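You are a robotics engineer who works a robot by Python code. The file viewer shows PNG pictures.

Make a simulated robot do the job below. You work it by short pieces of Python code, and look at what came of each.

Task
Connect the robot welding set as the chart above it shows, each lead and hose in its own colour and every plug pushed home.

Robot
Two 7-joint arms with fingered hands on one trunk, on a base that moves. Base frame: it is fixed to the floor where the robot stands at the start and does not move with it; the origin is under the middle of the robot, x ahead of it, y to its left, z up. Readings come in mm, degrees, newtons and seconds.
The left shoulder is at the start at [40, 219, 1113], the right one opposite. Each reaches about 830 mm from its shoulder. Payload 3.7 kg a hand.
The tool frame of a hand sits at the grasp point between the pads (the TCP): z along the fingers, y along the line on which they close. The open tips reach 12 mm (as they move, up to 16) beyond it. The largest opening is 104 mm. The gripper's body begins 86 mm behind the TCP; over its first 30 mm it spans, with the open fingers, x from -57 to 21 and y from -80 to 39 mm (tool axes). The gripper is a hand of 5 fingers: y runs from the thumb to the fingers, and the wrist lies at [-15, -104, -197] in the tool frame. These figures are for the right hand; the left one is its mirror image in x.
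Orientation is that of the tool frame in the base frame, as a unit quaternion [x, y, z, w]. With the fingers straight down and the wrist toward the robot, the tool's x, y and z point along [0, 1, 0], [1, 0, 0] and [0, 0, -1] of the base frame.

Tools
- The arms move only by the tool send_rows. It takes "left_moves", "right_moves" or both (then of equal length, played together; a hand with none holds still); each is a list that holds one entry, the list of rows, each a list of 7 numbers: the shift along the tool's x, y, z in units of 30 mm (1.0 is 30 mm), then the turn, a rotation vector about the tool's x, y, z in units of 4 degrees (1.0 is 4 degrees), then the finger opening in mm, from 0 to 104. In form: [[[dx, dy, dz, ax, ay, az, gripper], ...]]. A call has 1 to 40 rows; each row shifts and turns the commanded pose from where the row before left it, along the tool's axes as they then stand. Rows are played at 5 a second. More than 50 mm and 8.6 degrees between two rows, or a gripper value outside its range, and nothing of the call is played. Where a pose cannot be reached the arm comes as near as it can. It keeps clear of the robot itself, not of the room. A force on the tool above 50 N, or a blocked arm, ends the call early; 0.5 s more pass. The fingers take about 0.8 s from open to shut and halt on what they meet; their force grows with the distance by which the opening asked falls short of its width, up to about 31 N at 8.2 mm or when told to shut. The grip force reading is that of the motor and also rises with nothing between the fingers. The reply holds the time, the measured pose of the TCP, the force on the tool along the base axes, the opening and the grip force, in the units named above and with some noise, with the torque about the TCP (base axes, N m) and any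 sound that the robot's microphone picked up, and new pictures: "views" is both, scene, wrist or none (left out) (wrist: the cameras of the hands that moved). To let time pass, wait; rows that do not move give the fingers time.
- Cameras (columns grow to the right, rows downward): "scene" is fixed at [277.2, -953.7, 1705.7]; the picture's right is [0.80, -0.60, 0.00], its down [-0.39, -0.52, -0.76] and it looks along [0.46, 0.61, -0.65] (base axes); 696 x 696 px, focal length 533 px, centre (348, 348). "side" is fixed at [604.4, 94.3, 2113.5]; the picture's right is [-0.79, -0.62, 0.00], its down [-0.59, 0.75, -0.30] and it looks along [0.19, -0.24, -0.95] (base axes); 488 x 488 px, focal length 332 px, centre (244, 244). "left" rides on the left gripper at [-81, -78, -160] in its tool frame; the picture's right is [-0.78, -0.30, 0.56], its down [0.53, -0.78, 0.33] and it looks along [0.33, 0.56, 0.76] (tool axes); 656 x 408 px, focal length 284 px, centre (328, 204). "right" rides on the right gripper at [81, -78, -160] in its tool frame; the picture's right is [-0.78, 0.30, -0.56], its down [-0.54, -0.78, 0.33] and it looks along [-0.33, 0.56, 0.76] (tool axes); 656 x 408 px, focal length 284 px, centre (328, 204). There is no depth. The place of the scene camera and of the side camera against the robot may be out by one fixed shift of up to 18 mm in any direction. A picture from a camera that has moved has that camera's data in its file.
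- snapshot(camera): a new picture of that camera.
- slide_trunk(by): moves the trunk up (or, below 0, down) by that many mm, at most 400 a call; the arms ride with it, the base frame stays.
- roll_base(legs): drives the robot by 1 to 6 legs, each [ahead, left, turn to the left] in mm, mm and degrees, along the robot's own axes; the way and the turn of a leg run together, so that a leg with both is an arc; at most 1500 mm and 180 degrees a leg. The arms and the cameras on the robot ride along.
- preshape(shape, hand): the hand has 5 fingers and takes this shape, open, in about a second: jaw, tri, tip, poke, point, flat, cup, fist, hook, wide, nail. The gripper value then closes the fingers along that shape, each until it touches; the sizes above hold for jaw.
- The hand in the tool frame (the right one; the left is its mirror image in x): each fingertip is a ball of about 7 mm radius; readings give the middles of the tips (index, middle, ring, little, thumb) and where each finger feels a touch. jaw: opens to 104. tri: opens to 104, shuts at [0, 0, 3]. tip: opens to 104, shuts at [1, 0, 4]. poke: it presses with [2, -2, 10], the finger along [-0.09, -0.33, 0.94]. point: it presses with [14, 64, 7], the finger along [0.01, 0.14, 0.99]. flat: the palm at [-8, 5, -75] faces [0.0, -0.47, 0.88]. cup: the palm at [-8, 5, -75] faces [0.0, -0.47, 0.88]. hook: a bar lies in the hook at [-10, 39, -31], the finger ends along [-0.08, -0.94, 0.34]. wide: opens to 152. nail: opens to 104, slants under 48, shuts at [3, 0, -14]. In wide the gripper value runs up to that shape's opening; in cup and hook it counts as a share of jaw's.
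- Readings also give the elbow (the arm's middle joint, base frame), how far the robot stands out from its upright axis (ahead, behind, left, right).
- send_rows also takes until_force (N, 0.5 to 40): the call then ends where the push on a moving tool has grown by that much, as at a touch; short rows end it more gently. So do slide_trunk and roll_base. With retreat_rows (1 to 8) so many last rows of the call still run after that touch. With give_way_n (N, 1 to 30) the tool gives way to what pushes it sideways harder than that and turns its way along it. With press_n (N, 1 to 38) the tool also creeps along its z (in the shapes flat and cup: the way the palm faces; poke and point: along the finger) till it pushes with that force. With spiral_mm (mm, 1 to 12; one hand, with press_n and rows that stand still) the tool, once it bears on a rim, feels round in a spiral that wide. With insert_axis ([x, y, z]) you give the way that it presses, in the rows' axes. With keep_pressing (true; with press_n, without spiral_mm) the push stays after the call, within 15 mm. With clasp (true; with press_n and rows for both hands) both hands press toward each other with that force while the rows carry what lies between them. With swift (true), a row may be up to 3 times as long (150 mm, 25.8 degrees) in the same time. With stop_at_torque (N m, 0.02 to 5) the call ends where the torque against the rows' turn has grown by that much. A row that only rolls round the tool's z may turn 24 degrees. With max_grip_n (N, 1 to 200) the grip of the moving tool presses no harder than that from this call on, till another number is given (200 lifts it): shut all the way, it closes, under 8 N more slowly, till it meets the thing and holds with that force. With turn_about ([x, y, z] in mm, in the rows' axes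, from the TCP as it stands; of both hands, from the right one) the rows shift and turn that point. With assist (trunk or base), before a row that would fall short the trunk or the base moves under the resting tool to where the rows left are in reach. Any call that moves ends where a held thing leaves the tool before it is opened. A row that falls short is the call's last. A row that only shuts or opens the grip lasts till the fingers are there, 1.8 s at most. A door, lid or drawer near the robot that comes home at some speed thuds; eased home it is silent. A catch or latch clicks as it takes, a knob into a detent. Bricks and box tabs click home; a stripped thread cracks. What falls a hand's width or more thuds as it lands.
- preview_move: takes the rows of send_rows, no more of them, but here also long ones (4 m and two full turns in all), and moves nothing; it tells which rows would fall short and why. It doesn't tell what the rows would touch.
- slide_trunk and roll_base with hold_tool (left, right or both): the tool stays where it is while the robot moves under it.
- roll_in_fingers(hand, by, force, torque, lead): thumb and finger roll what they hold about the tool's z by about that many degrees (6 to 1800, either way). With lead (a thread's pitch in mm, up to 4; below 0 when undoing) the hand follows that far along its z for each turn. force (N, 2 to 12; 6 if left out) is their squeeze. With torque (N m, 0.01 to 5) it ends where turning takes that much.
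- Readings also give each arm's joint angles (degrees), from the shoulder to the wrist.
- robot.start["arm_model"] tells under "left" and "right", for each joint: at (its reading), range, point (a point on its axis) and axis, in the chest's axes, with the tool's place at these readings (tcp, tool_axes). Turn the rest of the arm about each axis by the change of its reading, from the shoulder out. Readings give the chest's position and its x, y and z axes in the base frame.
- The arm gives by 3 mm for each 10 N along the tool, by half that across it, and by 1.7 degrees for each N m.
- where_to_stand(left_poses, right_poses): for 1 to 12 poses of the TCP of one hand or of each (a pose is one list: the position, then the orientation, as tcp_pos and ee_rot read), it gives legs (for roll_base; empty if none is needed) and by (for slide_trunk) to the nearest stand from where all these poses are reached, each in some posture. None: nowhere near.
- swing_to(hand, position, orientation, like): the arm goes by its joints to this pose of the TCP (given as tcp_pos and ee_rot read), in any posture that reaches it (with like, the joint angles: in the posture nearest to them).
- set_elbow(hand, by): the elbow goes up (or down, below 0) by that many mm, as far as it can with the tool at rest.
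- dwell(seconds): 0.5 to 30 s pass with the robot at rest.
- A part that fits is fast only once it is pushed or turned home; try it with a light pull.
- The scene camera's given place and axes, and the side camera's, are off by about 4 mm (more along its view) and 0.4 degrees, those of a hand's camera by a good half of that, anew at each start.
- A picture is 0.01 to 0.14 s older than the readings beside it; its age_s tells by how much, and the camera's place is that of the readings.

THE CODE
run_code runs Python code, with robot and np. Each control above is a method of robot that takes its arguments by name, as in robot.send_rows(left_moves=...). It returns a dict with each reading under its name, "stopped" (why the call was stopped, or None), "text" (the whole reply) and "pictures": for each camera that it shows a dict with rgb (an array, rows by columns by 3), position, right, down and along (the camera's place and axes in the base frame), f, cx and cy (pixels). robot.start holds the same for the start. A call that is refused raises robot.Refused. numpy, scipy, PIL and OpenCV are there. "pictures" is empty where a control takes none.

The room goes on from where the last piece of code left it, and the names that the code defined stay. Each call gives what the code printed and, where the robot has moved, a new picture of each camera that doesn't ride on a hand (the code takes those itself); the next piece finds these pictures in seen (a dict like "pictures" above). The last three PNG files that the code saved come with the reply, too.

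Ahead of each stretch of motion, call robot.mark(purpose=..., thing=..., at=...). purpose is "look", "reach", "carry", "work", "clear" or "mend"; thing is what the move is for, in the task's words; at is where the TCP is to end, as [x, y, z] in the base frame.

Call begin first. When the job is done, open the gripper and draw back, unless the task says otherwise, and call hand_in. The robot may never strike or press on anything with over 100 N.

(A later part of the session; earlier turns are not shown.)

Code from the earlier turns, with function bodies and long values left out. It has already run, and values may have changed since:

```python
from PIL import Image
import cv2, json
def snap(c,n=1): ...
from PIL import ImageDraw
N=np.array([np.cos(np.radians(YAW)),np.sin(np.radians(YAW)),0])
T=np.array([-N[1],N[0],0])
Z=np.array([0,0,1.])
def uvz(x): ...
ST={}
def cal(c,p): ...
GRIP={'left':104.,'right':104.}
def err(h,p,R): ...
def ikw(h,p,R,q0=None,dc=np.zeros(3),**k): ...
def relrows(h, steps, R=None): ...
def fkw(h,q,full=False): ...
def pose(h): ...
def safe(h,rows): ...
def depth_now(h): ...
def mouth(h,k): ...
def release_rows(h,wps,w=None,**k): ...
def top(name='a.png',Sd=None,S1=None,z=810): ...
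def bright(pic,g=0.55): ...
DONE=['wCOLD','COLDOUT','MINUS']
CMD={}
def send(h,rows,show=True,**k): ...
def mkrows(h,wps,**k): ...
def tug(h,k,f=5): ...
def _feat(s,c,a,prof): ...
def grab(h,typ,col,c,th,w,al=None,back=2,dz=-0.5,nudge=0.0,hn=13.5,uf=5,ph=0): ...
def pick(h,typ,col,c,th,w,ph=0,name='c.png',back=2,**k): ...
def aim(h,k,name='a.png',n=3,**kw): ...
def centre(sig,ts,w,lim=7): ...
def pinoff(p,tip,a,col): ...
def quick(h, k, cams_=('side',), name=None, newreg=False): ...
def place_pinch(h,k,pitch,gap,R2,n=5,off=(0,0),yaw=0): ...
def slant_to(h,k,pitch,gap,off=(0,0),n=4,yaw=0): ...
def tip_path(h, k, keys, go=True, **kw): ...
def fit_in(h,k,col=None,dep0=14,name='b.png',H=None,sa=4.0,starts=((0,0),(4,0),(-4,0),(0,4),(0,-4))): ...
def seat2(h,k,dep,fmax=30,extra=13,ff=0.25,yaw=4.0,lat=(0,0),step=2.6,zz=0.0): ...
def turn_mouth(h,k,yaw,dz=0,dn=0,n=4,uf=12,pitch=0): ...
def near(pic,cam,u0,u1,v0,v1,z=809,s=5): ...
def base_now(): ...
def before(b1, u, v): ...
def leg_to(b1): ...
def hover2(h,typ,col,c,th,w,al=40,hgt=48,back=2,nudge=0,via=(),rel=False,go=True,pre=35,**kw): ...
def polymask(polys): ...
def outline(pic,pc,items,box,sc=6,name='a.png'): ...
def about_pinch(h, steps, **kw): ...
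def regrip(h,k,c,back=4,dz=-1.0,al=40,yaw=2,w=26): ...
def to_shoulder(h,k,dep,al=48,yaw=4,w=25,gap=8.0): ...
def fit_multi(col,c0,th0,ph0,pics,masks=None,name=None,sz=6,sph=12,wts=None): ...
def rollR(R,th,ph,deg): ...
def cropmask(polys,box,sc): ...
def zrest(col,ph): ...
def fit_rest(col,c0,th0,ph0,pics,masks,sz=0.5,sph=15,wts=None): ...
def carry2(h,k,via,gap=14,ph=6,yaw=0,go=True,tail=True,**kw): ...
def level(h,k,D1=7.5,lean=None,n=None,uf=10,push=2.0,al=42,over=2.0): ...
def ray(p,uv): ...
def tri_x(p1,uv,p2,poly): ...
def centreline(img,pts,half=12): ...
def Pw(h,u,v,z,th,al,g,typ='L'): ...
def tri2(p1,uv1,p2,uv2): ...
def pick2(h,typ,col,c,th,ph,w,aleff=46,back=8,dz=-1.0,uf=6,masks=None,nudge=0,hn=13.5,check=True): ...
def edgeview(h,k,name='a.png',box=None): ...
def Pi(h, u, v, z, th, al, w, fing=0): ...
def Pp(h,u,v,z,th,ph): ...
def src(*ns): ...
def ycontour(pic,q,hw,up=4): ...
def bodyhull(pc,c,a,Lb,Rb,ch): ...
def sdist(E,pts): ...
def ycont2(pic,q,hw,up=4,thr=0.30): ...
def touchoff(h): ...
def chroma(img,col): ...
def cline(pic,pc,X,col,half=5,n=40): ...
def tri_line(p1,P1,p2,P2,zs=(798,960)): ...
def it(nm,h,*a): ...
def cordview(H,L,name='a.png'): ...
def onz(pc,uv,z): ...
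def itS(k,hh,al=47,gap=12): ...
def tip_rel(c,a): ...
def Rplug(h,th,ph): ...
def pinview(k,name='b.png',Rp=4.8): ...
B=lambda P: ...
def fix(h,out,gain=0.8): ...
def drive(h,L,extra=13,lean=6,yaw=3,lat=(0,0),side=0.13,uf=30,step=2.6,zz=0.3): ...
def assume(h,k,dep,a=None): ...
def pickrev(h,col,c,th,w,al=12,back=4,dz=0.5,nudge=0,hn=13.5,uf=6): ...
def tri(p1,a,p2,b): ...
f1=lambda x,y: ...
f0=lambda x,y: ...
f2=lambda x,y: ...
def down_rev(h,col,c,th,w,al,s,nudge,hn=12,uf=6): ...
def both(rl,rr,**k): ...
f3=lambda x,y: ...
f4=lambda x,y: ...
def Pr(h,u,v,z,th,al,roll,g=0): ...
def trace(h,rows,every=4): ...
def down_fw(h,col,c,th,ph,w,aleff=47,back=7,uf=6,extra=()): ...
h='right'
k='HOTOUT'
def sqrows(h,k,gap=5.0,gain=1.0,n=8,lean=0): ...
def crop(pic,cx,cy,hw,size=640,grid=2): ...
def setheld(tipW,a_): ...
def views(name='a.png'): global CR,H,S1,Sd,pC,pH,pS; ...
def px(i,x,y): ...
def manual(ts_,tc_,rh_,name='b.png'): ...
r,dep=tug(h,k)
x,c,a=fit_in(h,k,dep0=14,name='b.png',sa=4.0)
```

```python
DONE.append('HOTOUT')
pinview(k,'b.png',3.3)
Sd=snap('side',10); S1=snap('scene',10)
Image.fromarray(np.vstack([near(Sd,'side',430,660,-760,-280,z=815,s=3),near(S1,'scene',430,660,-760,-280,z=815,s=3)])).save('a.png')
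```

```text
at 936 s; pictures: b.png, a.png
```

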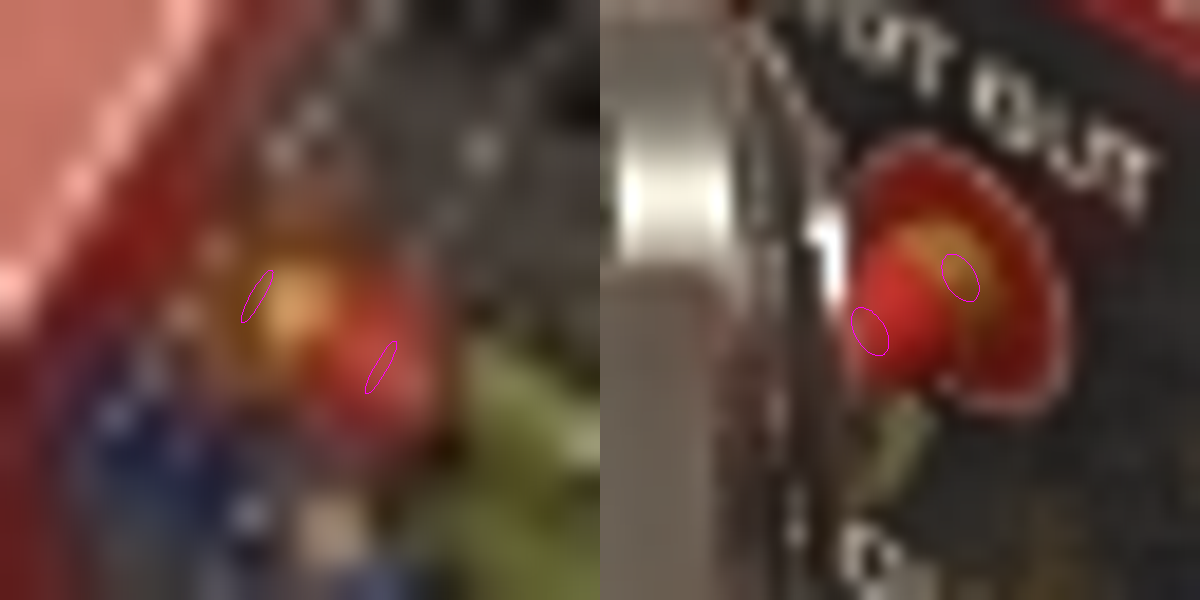

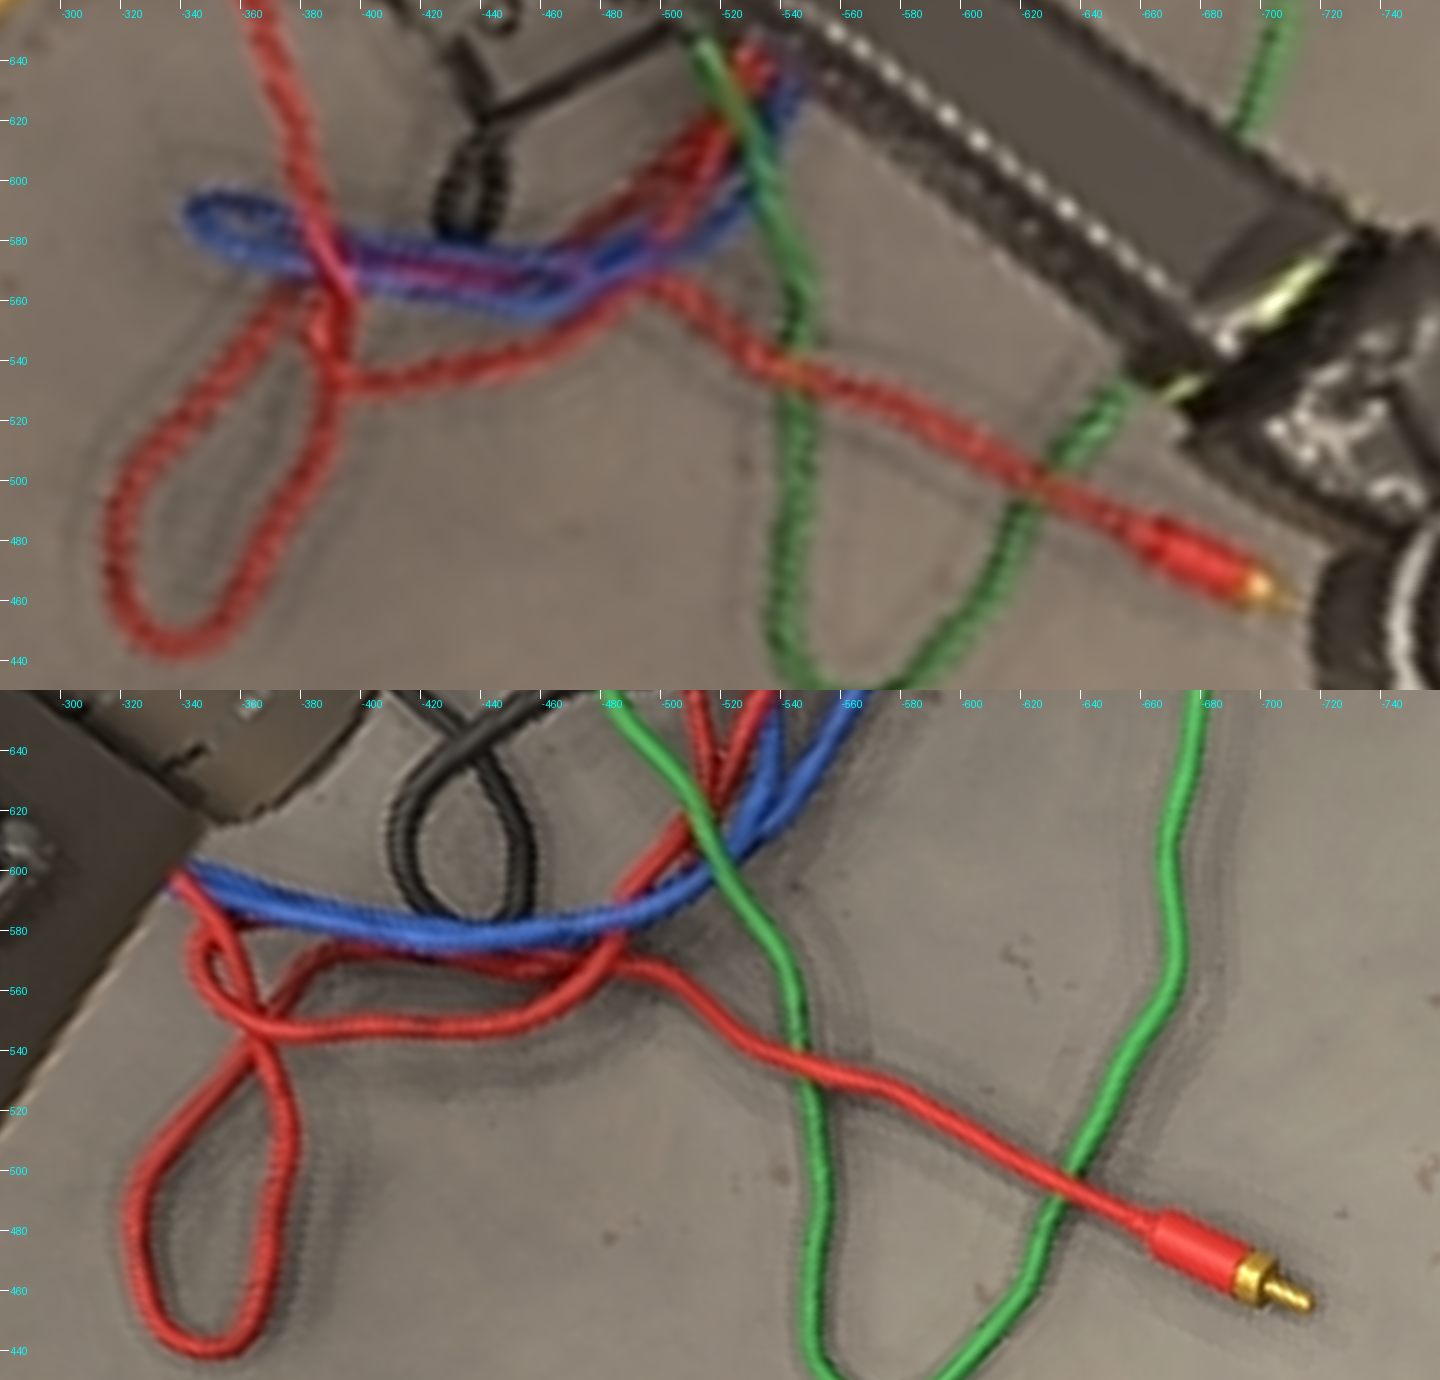

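```python
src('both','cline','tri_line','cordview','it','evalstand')
CMD.clear()
print(ST['left_joint angles'],uvz(pose('left')[0]),GRIP)
wr=[Pw('right',730,-380,1060,0,30,32),Pw('right',590,-520,1010,-58,-15,24)]
rr=release_rows('right',wr); trace('right',rr,3); print(len(rr),safe('right',rr))
wl=[Pw('left',500,-200,960,-40,20,22),Pw('left',515,-332,865,-45,18,20)]
rl=mkrows('left',wl); trace('left',rl,3); print(len(rl),safe('left',rl))
```

```text
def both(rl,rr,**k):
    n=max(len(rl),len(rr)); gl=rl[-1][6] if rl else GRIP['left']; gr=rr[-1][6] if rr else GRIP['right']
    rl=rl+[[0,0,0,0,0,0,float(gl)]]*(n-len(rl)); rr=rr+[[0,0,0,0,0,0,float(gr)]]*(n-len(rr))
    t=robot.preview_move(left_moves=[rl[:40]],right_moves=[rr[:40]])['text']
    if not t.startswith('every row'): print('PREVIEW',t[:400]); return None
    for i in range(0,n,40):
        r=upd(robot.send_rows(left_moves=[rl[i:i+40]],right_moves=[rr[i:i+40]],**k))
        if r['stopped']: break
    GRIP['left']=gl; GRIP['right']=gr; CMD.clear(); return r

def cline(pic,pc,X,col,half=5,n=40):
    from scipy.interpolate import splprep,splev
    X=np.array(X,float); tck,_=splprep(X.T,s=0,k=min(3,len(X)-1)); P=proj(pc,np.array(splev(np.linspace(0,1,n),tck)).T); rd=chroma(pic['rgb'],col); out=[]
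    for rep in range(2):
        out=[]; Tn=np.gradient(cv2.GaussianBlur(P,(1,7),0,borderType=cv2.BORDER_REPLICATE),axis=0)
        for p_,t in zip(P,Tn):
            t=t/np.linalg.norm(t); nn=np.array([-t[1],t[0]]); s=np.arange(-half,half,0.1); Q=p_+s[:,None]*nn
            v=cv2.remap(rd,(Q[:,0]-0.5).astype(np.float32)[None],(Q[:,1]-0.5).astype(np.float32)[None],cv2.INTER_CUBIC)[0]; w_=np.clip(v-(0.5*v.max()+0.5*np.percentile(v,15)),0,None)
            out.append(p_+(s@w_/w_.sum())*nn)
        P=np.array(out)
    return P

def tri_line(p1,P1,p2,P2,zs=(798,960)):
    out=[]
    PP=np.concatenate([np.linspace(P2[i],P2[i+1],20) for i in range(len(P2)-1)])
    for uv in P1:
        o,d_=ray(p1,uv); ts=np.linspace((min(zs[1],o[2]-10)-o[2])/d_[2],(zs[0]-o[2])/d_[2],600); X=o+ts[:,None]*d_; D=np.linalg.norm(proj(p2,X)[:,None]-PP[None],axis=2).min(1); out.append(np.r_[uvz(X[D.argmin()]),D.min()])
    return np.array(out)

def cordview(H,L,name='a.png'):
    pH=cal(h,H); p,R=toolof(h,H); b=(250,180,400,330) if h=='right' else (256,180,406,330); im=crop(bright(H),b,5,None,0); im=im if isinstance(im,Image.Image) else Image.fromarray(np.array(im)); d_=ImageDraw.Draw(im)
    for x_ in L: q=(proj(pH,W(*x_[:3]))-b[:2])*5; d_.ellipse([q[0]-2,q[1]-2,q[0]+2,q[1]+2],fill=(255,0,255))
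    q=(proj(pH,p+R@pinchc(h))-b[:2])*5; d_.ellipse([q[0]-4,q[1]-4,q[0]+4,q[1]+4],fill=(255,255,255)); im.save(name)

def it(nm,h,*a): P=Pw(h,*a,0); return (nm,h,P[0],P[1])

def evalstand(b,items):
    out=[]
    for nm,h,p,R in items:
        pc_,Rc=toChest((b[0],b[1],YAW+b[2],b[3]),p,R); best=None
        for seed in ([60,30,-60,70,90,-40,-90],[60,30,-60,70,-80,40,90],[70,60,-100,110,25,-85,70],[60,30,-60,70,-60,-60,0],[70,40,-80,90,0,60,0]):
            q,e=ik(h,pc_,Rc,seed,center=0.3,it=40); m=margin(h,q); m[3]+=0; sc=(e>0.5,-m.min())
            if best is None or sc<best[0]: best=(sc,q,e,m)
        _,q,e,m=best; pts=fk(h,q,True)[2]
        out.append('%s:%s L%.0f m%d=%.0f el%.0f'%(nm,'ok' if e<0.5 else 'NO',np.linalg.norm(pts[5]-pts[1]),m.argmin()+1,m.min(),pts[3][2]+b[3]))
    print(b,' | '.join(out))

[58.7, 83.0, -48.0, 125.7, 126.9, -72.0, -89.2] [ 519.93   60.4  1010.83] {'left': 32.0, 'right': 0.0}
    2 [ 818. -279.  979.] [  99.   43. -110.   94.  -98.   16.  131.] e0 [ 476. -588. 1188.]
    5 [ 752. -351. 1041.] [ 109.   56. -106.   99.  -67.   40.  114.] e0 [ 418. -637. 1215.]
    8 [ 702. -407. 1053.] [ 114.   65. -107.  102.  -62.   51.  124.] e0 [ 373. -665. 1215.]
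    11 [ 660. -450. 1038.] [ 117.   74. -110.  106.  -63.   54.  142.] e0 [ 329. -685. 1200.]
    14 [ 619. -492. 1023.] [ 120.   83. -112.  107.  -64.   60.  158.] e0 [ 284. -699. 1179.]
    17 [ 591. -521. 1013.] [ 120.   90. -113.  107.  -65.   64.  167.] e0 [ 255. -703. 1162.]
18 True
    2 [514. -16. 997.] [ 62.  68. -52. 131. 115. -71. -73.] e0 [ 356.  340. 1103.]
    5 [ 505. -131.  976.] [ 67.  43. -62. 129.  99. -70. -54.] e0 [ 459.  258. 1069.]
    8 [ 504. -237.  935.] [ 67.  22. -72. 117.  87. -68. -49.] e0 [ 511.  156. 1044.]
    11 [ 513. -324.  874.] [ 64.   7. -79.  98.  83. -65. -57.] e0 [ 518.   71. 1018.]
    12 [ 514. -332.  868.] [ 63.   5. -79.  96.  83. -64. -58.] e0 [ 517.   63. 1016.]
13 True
at 936 s; pictures: scene, side
```

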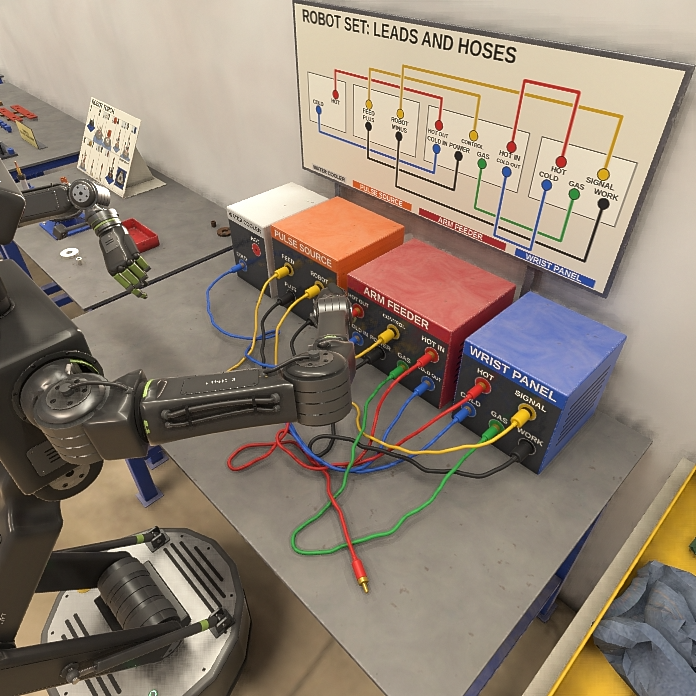

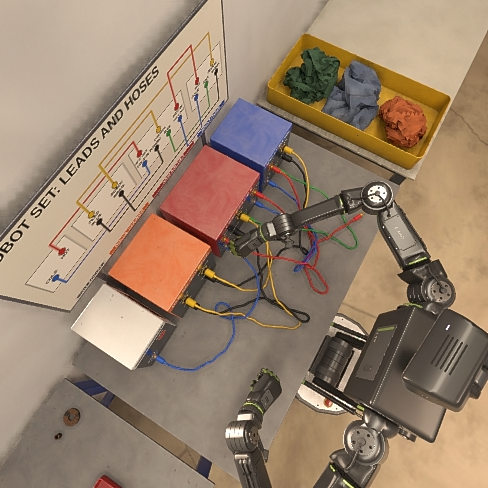

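```python
q=np.array([120,90,-113,107,-65,64,160.])
for P_ in [(590,-520,1010,-45,-10),(535,-350,900,-50,-20),(535,-350,835,-55,-25),(535,-350,835,-55,-10),(470,-220,860,-60,-15),(450,-80,880,-70,-10),(450,-80,1000,-70,-10),(500,50,950,-70,-10)]:
    p_,R_,_=Pw('right',*P_,0); q,e=ikw('right',p_,R_,q0=q,it=60); print(P_,q.round(),round(e,1),uvz(fkw('right',q)[2][3]).round())
q=np.array([100,90,-90,107,115,-64,-30.])
for P_ in [(590,-520,1010,-45,-10),(535,-350,900,-50,-20),(535,-350,835,-55,-25),(535,-350,835,-55,-10),(470,-220,860,-60,-15),(450,-80,880,-70,-10),(450,-80,1000,-70,-10),(500,50,950,-70,-10)]:
    p_,R_,_=Pw('right',*P_,0); q,e=ikw('right',p_,R_,q0=q,it=60); print(P_,q.round(),round(e,1),uvz(fkw('right',q)[2][3]).round())
```

```text
(590, -520, 1010, -45, -10) [ 120.   87. -113.  105.  -61.   67.  153.] 0.0 [ 269. -701. 1171.]
(535, -350, 900, -50, -20) [ 122.   72. -145.  125.  -64.   26.  170.] 15.7 [ 336. -683. 1203.]
(535, -350, 835, -55, -25) [ 108.   68. -145.  121.  -64.   13.  170.] 7.1 [ 360. -676. 1182.]
(535, -350, 835, -55, -10) [ 109.   69. -145.  121.  -74.   13.  170.] 44.1 [ 355. -678. 1183.]
(470, -220, 860, -60, -15) [ 104.   38. -136.  142.   19.  -44.  111.] 15.5 [ 488. -569. 1205.]
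(450, -80, 880, -70, -10) [  97.   -0. -114.  134.   40.  -80.  130.] 0.0 [ 548. -365. 1188.]
(450, -80, 1000, -70, -10) [112.   6. -94. 136.  65. -80. 121.] 0.0 [ 529. -396. 1273.]
(500, 50, 950, -70, -10) [ 104.  -13. -101.  106.   60.  -73.  112.] 0.0 [ 528. -292. 1227.]
(590, -520, 1010, -45, -10) [ 99.  87. -91. 105. 118. -69. -26.] 0.0 [ 270. -701. 1164.]
(535, -350, 900, -50, -20) [  87.   78. -103.  129.   93.  -38.   11.] 0.0 [ 317. -692. 1149.]
(535, -350, 835, -55, -25) [  78.   76. -109.  123.   91.  -25.   10.] 0.0 [ 327. -688. 1132.]
(535, -350, 835, -55, -10) [  79.   74. -108.  132.   52.  -35.   41.] 0.0 [ 335. -685. 1132.]
(470, -220, 860, -60, -15) [ 70.  51. -99. 142.  34. -58.  77.] 15.5 [ 433. -620. 1080.]
(450, -80, 880, -70, -10) [  67.    8.  -95.  134.   29. -100.  102.] 0.0 [ 523. -409. 1031.]
(450, -80, 1000, -70, -10) [  77.    2.  -73.  136.   51. -112.  101.] 0.0 [ 543. -375. 1090.]
(500, 50, 950, -70, -10) [ 75. -13. -83. 106.  40. -96.  93.] 0.0 [ 528. -298. 1080.]
at 936 s; pictures: none, as the robot has not moved
```

```python
CMD.clear()
wr=[Pw('right',730,-380,1050,0,32,32),Pw('right',570,-580,985,-10,8,30)]
rr=release_rows('right',wr); trace('right',rr,3); print(len(rr),safe('right',rr))
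wl=[Pw('left',500,-200,960,-40,20,22),Pw('left',512,-328,868,-45,18,20)]
rl=[[0,0,0,0,0,0,32.]]*3+mkrows('left',wl); print(len(rl),safe('left',rl))
if safe('right',rr) and safe('left',rl):
    robot.mark(purpose="clear",thing="red plug in HOT OUT",at=list(pose('right')[0]-28*N+42*Z)); send('right',rr[:1],show=False)
    robot.mark(purpose="reach",thing="red hose, to draw its free end out of the other hose's bight",at=list(Pw('left',520,-337,809,-45,18,0)[0]))
    r=both(rl,rr[1:])
    HL=snap('left',4); HR=snap('right',4); Image.fromarray(np.hstack([HL['rgb'],HR['rgb']])).save('b.png'); top('a.png')
```

```text
2 [ 817. -280.  980.] [  99.   43. -110.   94.  -98.   16.  131.] e0 [ 475. -588. 1189.]
    5 [ 745. -360. 1037.] [ 109.   58. -106.  101.  -67.   39.  113.] e0 [ 410. -644. 1212.]
    8 [ 671. -453. 1029.] [ 112.   73. -106.  104.  -59.   56.  109.] e0 [ 337. -683. 1195.]
    11 [ 595. -548.  998.] [ 113.   87. -107.  102.  -56.   72.  105.] e0 [ 267. -702. 1166.]
    13 [ 570. -580.  988.] [ 113.   91. -108.   99.  -56.   77.  103.] e0 [ 248. -703. 1158.]
14 True
16 True
t 942.7 stopped: None
  left uvz [ 511.46 -329.57  870.2 ] F [0.43 0.25 0.1 ] w 19.2 g 0.0 q [63.3, 6.7, -78.4, 98.4, 82.9, -64.6, -56.9] elb [ 514.   68. 1016.]
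  right uvz [ 564.18 -579.77  987.7 ] F [ 0.    0.81 -0.3 ] w 29.7 g 0.1 q [106.1, 91.1, -100.0, 100.4, -56.2, 77.5, 104.7] elb [ 245. -706. 1154.]
  | left joints allow a turn about the tool's z of: [120.0, -120.0]
  | right joints allow a turn about the tool's z of: [50.0, -290.0]
at 943 s; pictures: scene, side, b.png, a.png
```

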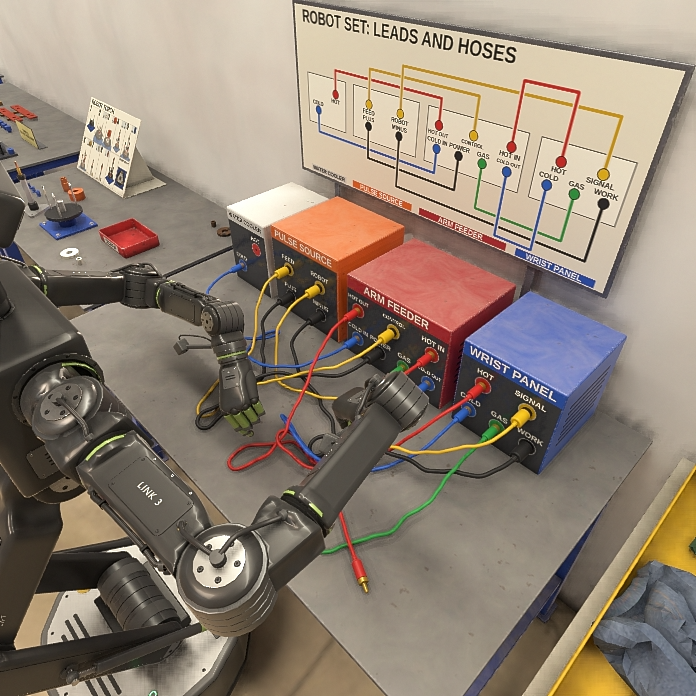

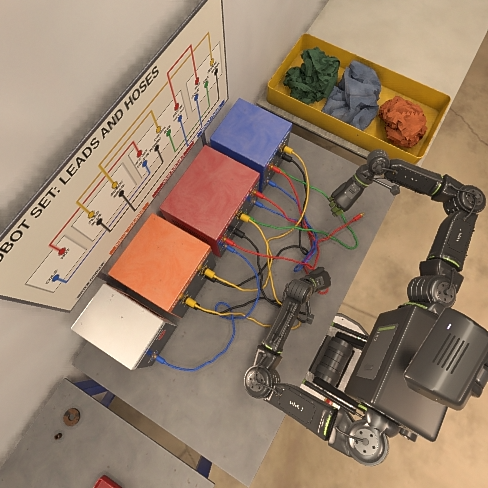

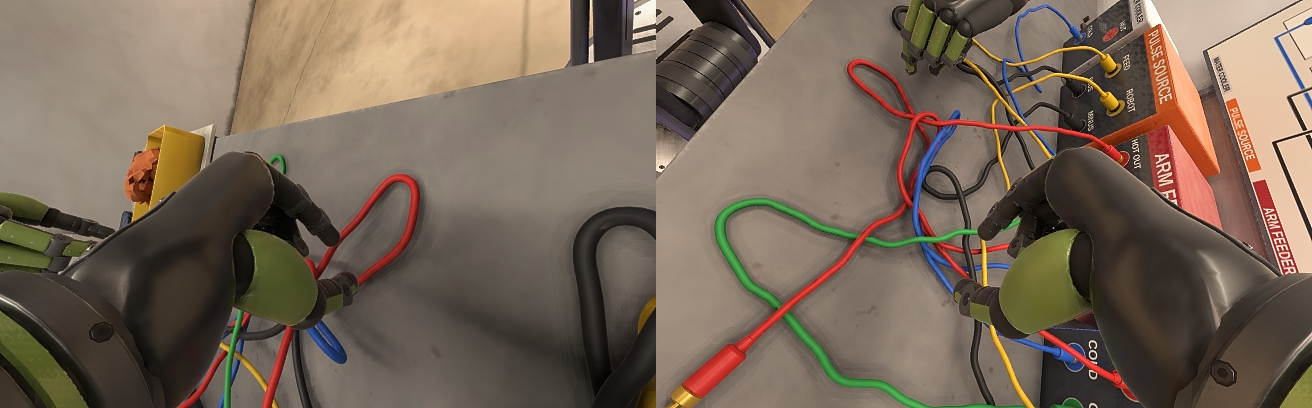

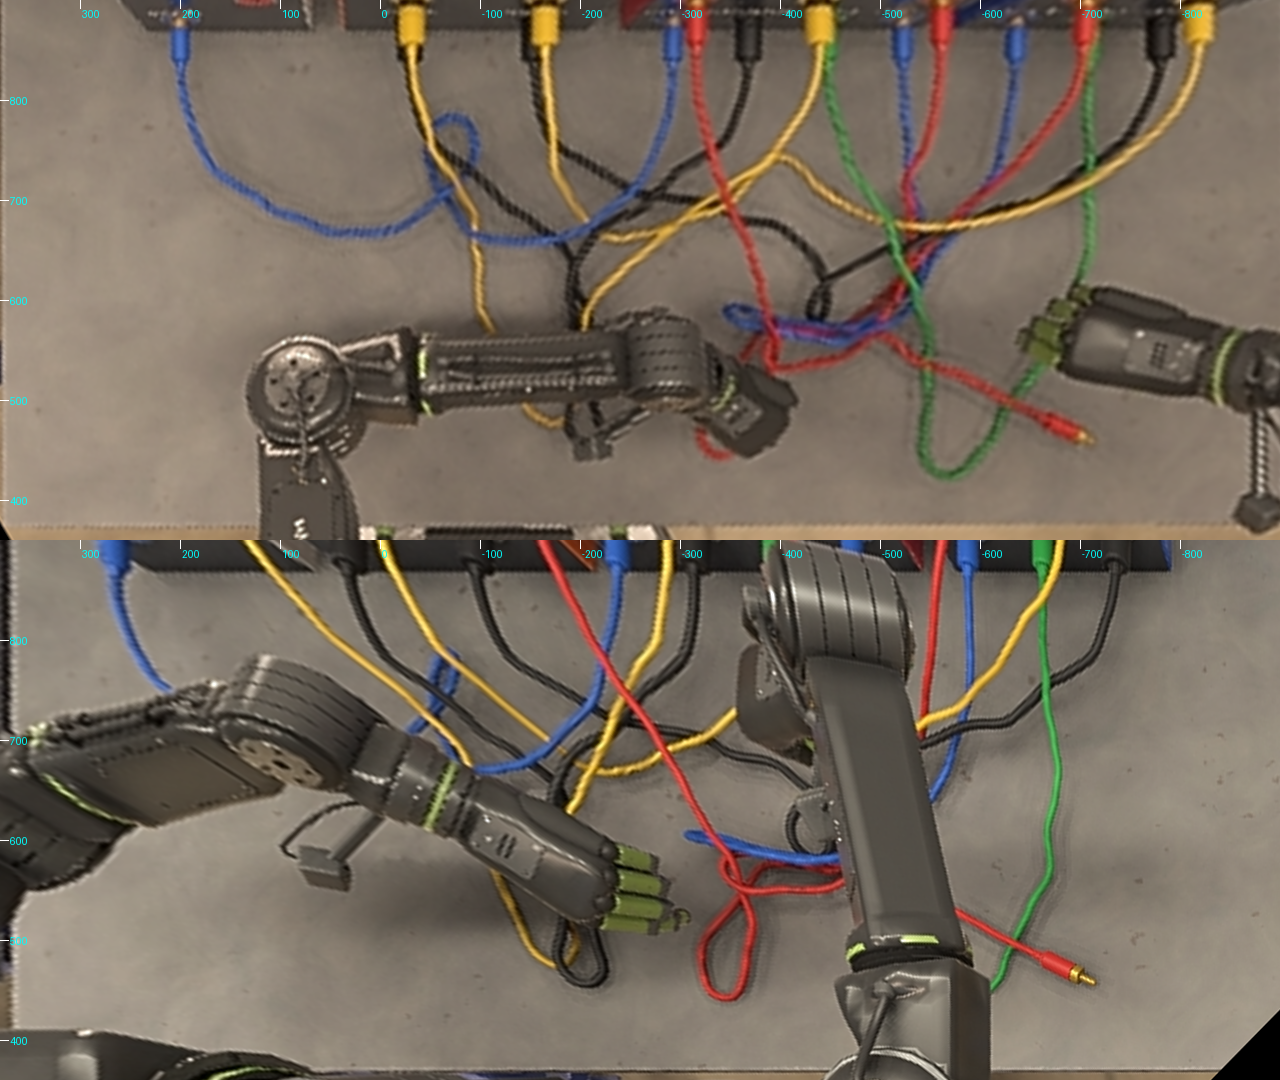

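```python
HR=snap('right',8); HL=snap('left',8); S1=snap('scene',10); Sd=snap('side',10)
pR,pL,pC,pS=cal('right',HR),cal('left',HL),cal('scene',S1),cal('side',Sd)
def crop2(pic,b,s,grid=10):
    im=Image.fromarray(pic['rgb']).crop(b).resize((int((b[2]-b[0])*s),int((b[3]-b[1])*s)),Image.BICUBIC); d_=ImageDraw.Draw(im)
    for x in range(b[0],b[2]):
        if x%grid==0: d_.line([(x-b[0])*s,0,(x-b[0])*s,6],fill='white')
        if x%(2*grid)==0: d_.text(((x-b[0])*s-8,8),str(x),fill='cyan')
    for y in range(b[1],b[3]):
        if y%grid==0: d_.line([0,(y-b[1])*s,6,(y-b[1])*s],fill='white')
        if y%(2*grid)==0: d_.text((8,(y-b[1])*s-5),str(y),fill='cyan')
    return np.array(im)
Image.fromarray(np.hstack([crop2(HR,(170,50,350,290),4),crop2(HL,(260,150,440,390),4)])).save('a.png')
Image.fromarray(crop2(S1,(215,400,335,490),9)).save('b.png')
print(type(crop))
```

```text
<class 'function'>
at 943 s; pictures: a.png, b.png
```

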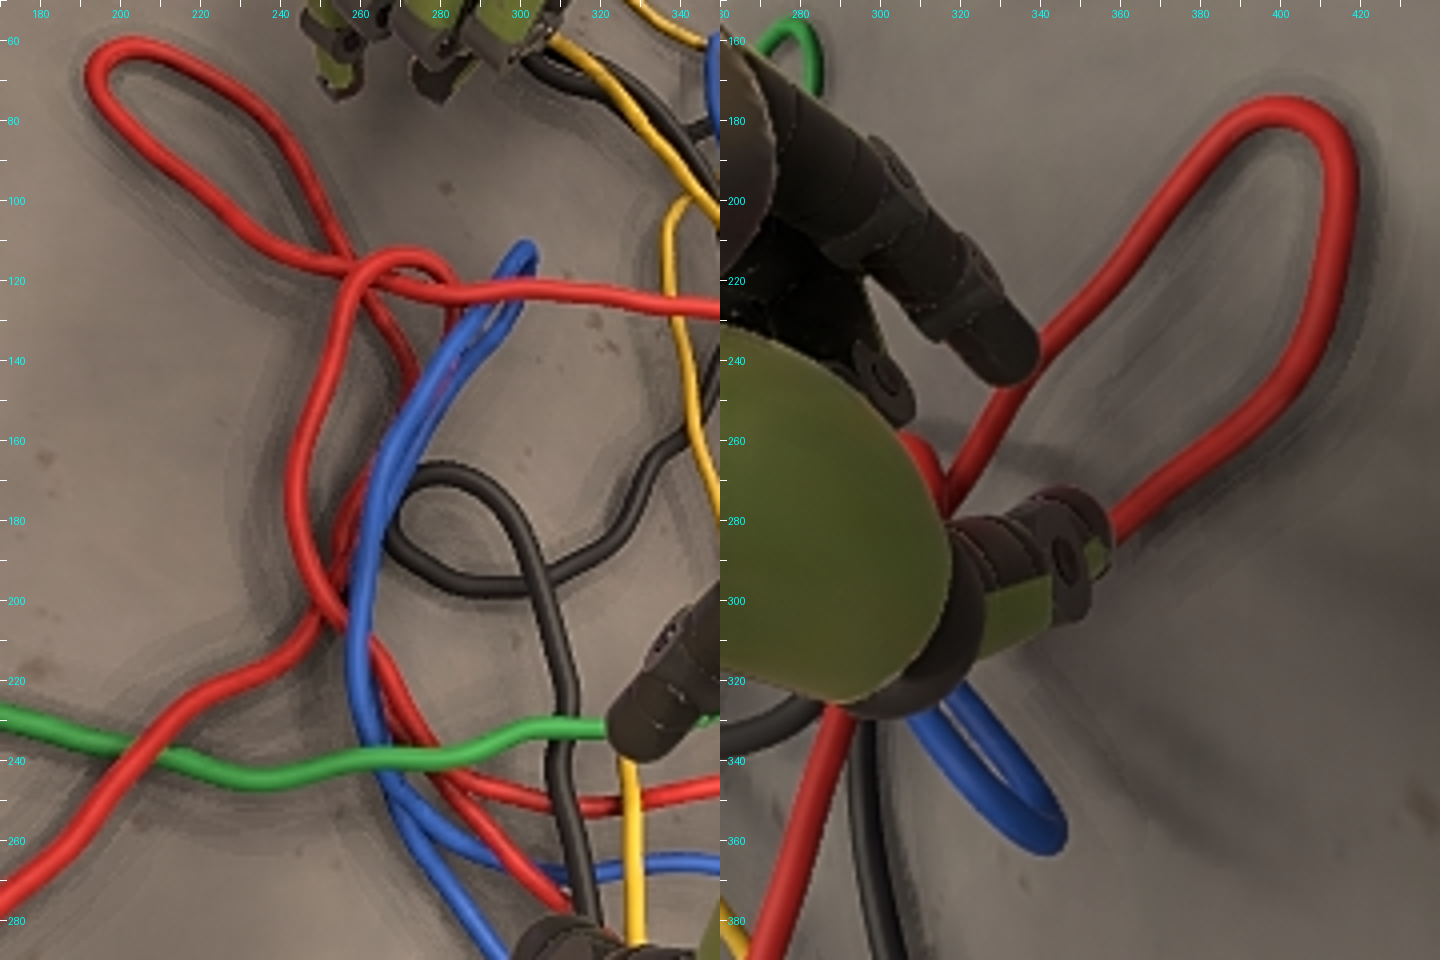

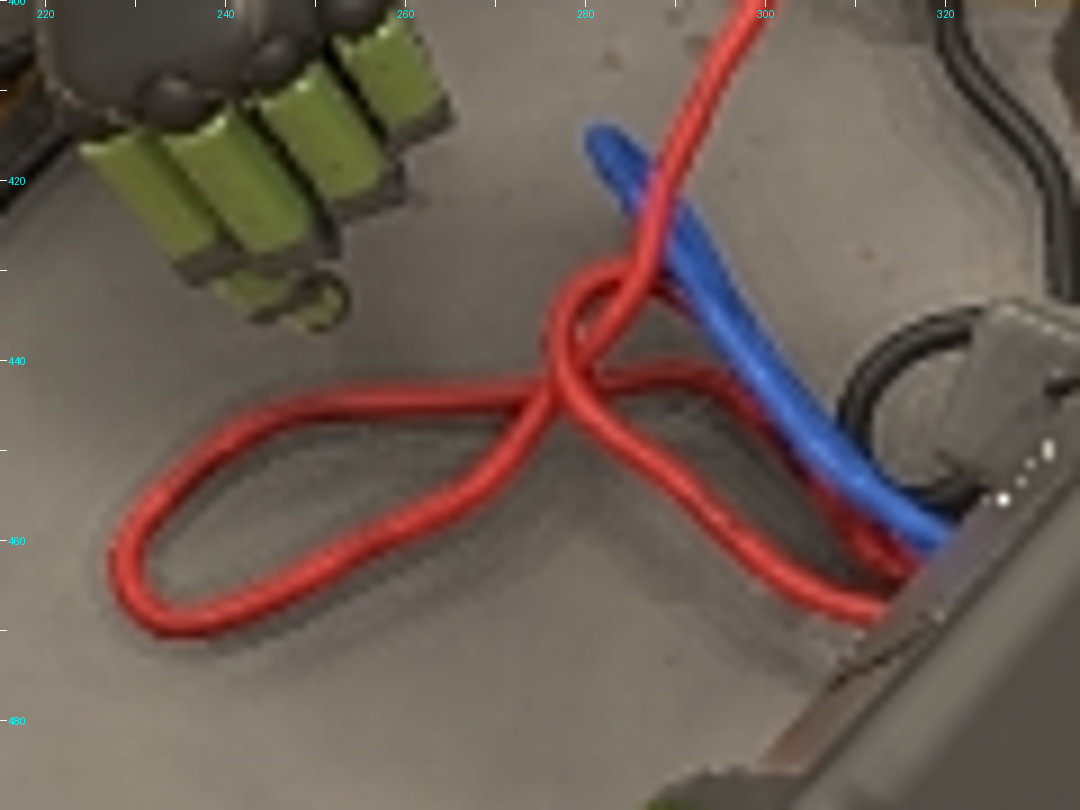

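```python
cropc=crop
def crop(pic,*a,**kw):
    if isinstance(a[0],(tuple,list,np.ndarray)):
        b=tuple(int(x) for x in a[0]); s=a[1]; rgb=pic['rgb'] if isinstance(pic,dict) else np.array(pic)
        return Image.fromarray(rgb).crop(b).resize((int(round((b[2]-b[0])*s)),int(round((b[3]-b[1])*s))),Image.BICUBIC)
    return cropc(pic,*a,**kw)
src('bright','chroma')
def snapline(pic,P,col='r',half=4,n=30):
    from scipy.interpolate import splprep,splev
    P=np.array(P,float); tck,_=splprep(P.T,s=0,k=min(3,len(P)-1)); P=np.array(splev(np.linspace(0,1,n),tck)).T; rd=chroma(pic['rgb'],col)
    for rep in range(2):
        out=[]; Tn=np.gradient(cv2.GaussianBlur(P,(1,7),0,borderType=cv2.BORDER_REPLICATE),axis=0)
        for p_,t in zip(P,Tn):
            t=t/np.linalg.norm(t); nn=np.array([-t[1],t[0]]); s=np.arange(-half,half,0.1); Q=p_+s[:,None]*nn
            v=cv2.remap(rd,(Q[:,0]-0.5).astype(np.float32)[None],(Q[:,1]-0.5).astype(np.float32)[None],cv2.INTER_CUBIC)[0]; w_=np.clip(v-(0.5*v.max()+0.5*np.percentile(v,15)),0,None)
            out.append(p_+(s@w_/w_.sum())*nn)
        P=np.array(out)
    return P
fR=lambda L:[(170+x/4,50+y/4) for x,y in L]; fL=lambda L:[(260+(x-720)/4,150+y/4) for x,y in L]; fC=lambda L:[(215+x/9,400+y/9) for x,y in L]
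PR=snapline(HR,fR([(135,47),(200,72),(262,110),(300,165),(335,235)]))
PL=snapline(HL,fL([(1335,160),(1340,230),(1320,335),(1270,410),(1200,463),(1130,515)]),half=7)
PC=snapline(S1,fC([(128,545),(170,480),(260,420),(380,400),(510,395)]),half=3)
np.set_printoptions(precision=1,suppress=True)
print(tri_line(pL,PL[::2],pR,PR)); print(tri_line(pL,PL[::2],pC,PC))
print([onz(pR,x,804) for x in PR[::4]]); print([onz(pC,x,804) for x in PC[::4]]); print([onz(pL,x,804) for x in PL[::4]])
```

```text
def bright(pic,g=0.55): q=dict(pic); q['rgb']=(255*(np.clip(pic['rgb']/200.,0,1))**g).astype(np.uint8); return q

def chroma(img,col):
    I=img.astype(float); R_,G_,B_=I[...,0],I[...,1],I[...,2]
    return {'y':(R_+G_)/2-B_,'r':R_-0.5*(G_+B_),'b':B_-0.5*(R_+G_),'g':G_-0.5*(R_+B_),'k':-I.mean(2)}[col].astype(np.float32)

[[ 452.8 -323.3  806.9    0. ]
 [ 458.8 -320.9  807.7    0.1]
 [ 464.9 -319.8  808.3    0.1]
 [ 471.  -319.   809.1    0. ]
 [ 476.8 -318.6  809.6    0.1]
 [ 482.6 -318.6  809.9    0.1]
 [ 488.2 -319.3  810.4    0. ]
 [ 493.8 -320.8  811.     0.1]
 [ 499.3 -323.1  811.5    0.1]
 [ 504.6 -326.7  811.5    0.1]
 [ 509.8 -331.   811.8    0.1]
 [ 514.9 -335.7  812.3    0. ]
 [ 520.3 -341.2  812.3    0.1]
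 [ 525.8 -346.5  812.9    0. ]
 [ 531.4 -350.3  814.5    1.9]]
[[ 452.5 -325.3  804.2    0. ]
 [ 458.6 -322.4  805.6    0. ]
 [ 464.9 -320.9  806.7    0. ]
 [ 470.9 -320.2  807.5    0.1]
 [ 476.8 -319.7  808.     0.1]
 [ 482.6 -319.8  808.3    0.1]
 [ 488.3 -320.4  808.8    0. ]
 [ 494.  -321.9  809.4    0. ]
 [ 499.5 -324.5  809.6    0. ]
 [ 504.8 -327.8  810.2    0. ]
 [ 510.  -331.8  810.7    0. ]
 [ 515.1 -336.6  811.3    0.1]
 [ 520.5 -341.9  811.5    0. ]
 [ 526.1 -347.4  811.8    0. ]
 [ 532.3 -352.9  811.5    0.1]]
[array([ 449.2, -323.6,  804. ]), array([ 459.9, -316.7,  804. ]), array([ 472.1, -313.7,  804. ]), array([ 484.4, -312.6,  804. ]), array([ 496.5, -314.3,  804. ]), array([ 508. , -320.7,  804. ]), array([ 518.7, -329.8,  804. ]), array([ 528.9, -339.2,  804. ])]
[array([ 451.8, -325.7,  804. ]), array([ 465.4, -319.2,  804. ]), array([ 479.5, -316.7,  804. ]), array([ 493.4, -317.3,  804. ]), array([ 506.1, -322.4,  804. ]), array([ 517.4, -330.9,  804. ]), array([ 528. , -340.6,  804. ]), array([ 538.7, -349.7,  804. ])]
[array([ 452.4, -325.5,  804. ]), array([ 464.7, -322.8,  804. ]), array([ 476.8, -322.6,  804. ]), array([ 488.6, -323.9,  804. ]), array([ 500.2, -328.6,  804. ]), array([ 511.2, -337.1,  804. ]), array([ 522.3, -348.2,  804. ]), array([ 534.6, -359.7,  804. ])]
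at 943 s; pictures: none, as the robot has not moved
```

```python
np.set_printoptions(precision=2,suppress=True)
h='left'; CMD.clear()
wl=[Pw(h,520,-341,835,-45,18,18),Pw(h,523.5,-344.8,812.3,-45,18,17)]
rows=mkrows(h,wl,vmax=7,wmax=5,ease=1,blend=0.3); print(len(rows))
if safe(h,rows):
    r=send(h,rows,until_force=5); err(h,wl[-1][0],wl[-1][1])
    print(np.round(ST['left_fingertips'][0],1),np.round(ST['left_fingertips'][4],1))
    p,R=pose(h); print([uvz(p+R@np.array(ST['left_fingertips'][i])) for i in (0,4)])
    HR=snap('right',6); HL=snap('left',6); S1=snap('scene',8)
    Image.fromarray(np.hstack([crop2(bright(HR),(190,50,330,190),5),crop2(bright(HL),(265,185,405,325),5)])).save('a.png')
```

```text
10
t 945.6 stopped: None
  left uvz [ 525.8 -343.6  815.8] F [-0.81  0.   -0.4 ] w 16.6 g 0.0 q [58.8, 3.9, -80.9, 89.1, 81.4, -61.1, -64.7] elb [506.  51. 994.]
  | left joints allow a turn about the tool's z of: [90.0, -110.0]
  err uvz [3.14 1.91 0.15] rot [0.08 0.03 0.15]
[-1.3 16.   4.7] [  0.2 -17.5   3.4]
[array([ 514.79, -354.37,  810.45]), array([ 539.15, -331.35,  812.17])]
at 946 s; pictures: scene, side, a.png
```

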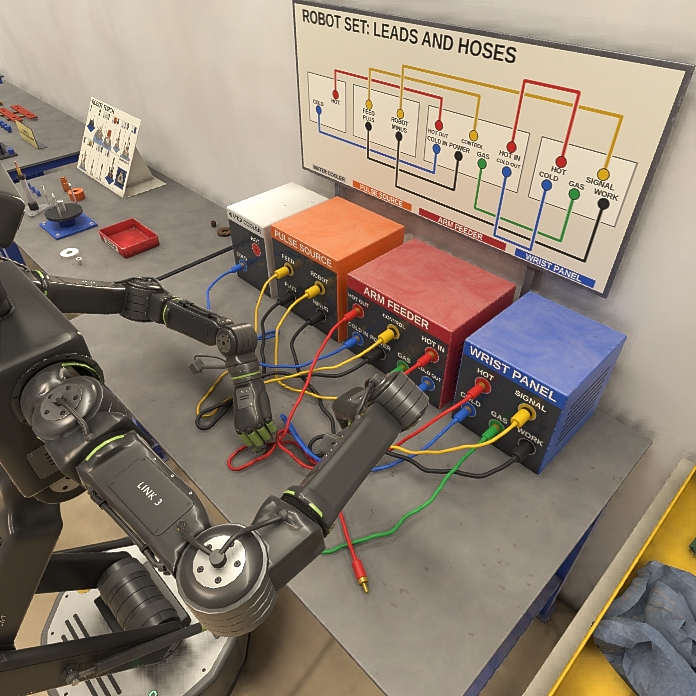

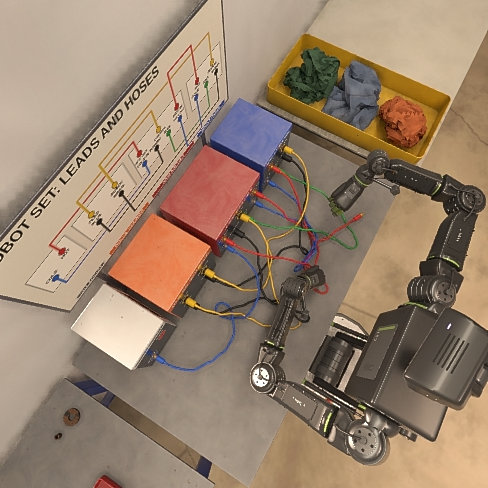

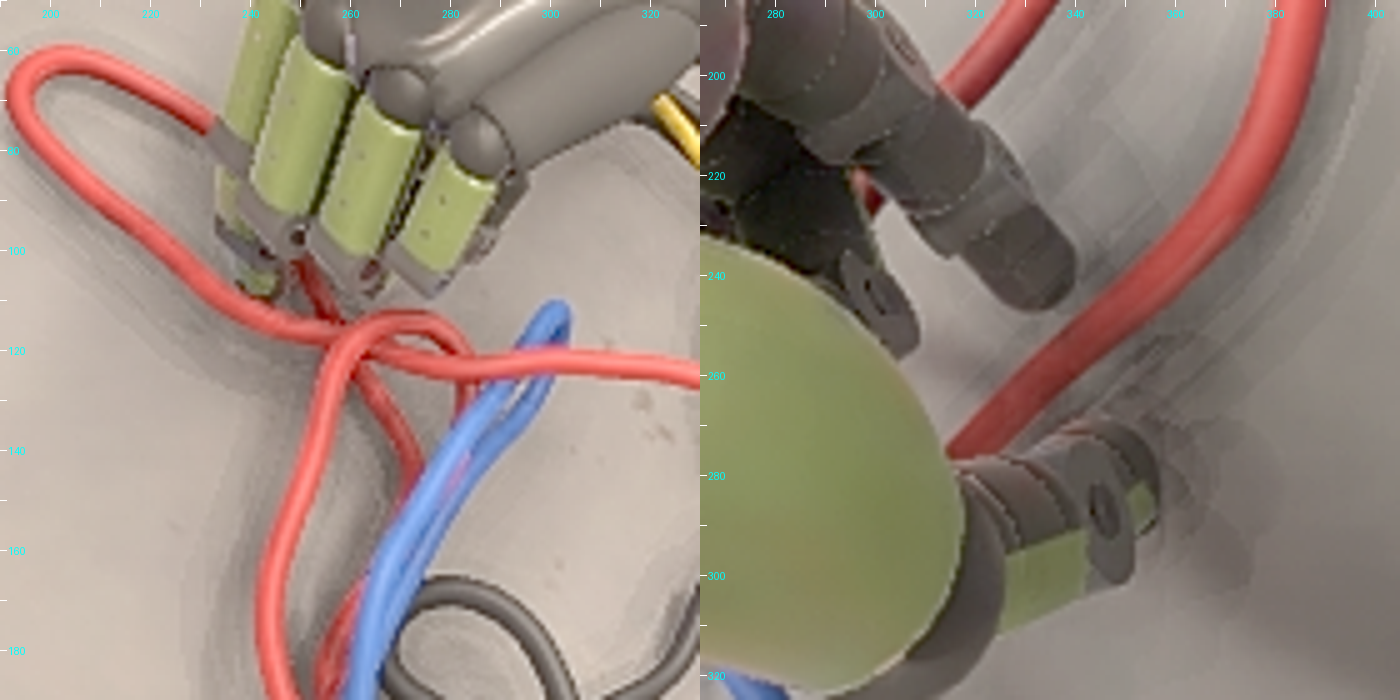

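```python
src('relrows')
rows=relrows(h,[-1.5*N-1.0*T-1.2*Z]); rows[0][6]=13.0
rows+=[[0,0,0,0,0,0,1.0]]*2
r=send(h,rows); print(np.round(ST['left_fingertips'][0],1),np.round(ST['left_fingertips'][4],1))
HR=snap('right',4); HL=snap('left',4)
Image.fromarray(np.hstack([crop2(bright(HR),(190,50,330,190),5),crop2(bright(HL),(265,185,405,325),5)])).save('a.png')
```

```text
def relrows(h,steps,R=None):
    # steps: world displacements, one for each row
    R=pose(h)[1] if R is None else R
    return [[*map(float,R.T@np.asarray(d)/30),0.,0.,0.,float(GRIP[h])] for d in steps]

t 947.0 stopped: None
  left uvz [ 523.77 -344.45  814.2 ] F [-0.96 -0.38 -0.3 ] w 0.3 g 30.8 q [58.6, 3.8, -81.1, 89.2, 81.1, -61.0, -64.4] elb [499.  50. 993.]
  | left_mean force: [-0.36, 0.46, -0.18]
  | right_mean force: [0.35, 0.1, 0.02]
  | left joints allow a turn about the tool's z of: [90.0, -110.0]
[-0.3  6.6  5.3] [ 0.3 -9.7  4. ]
at 947 s; pictures: scene, side, a.png
```

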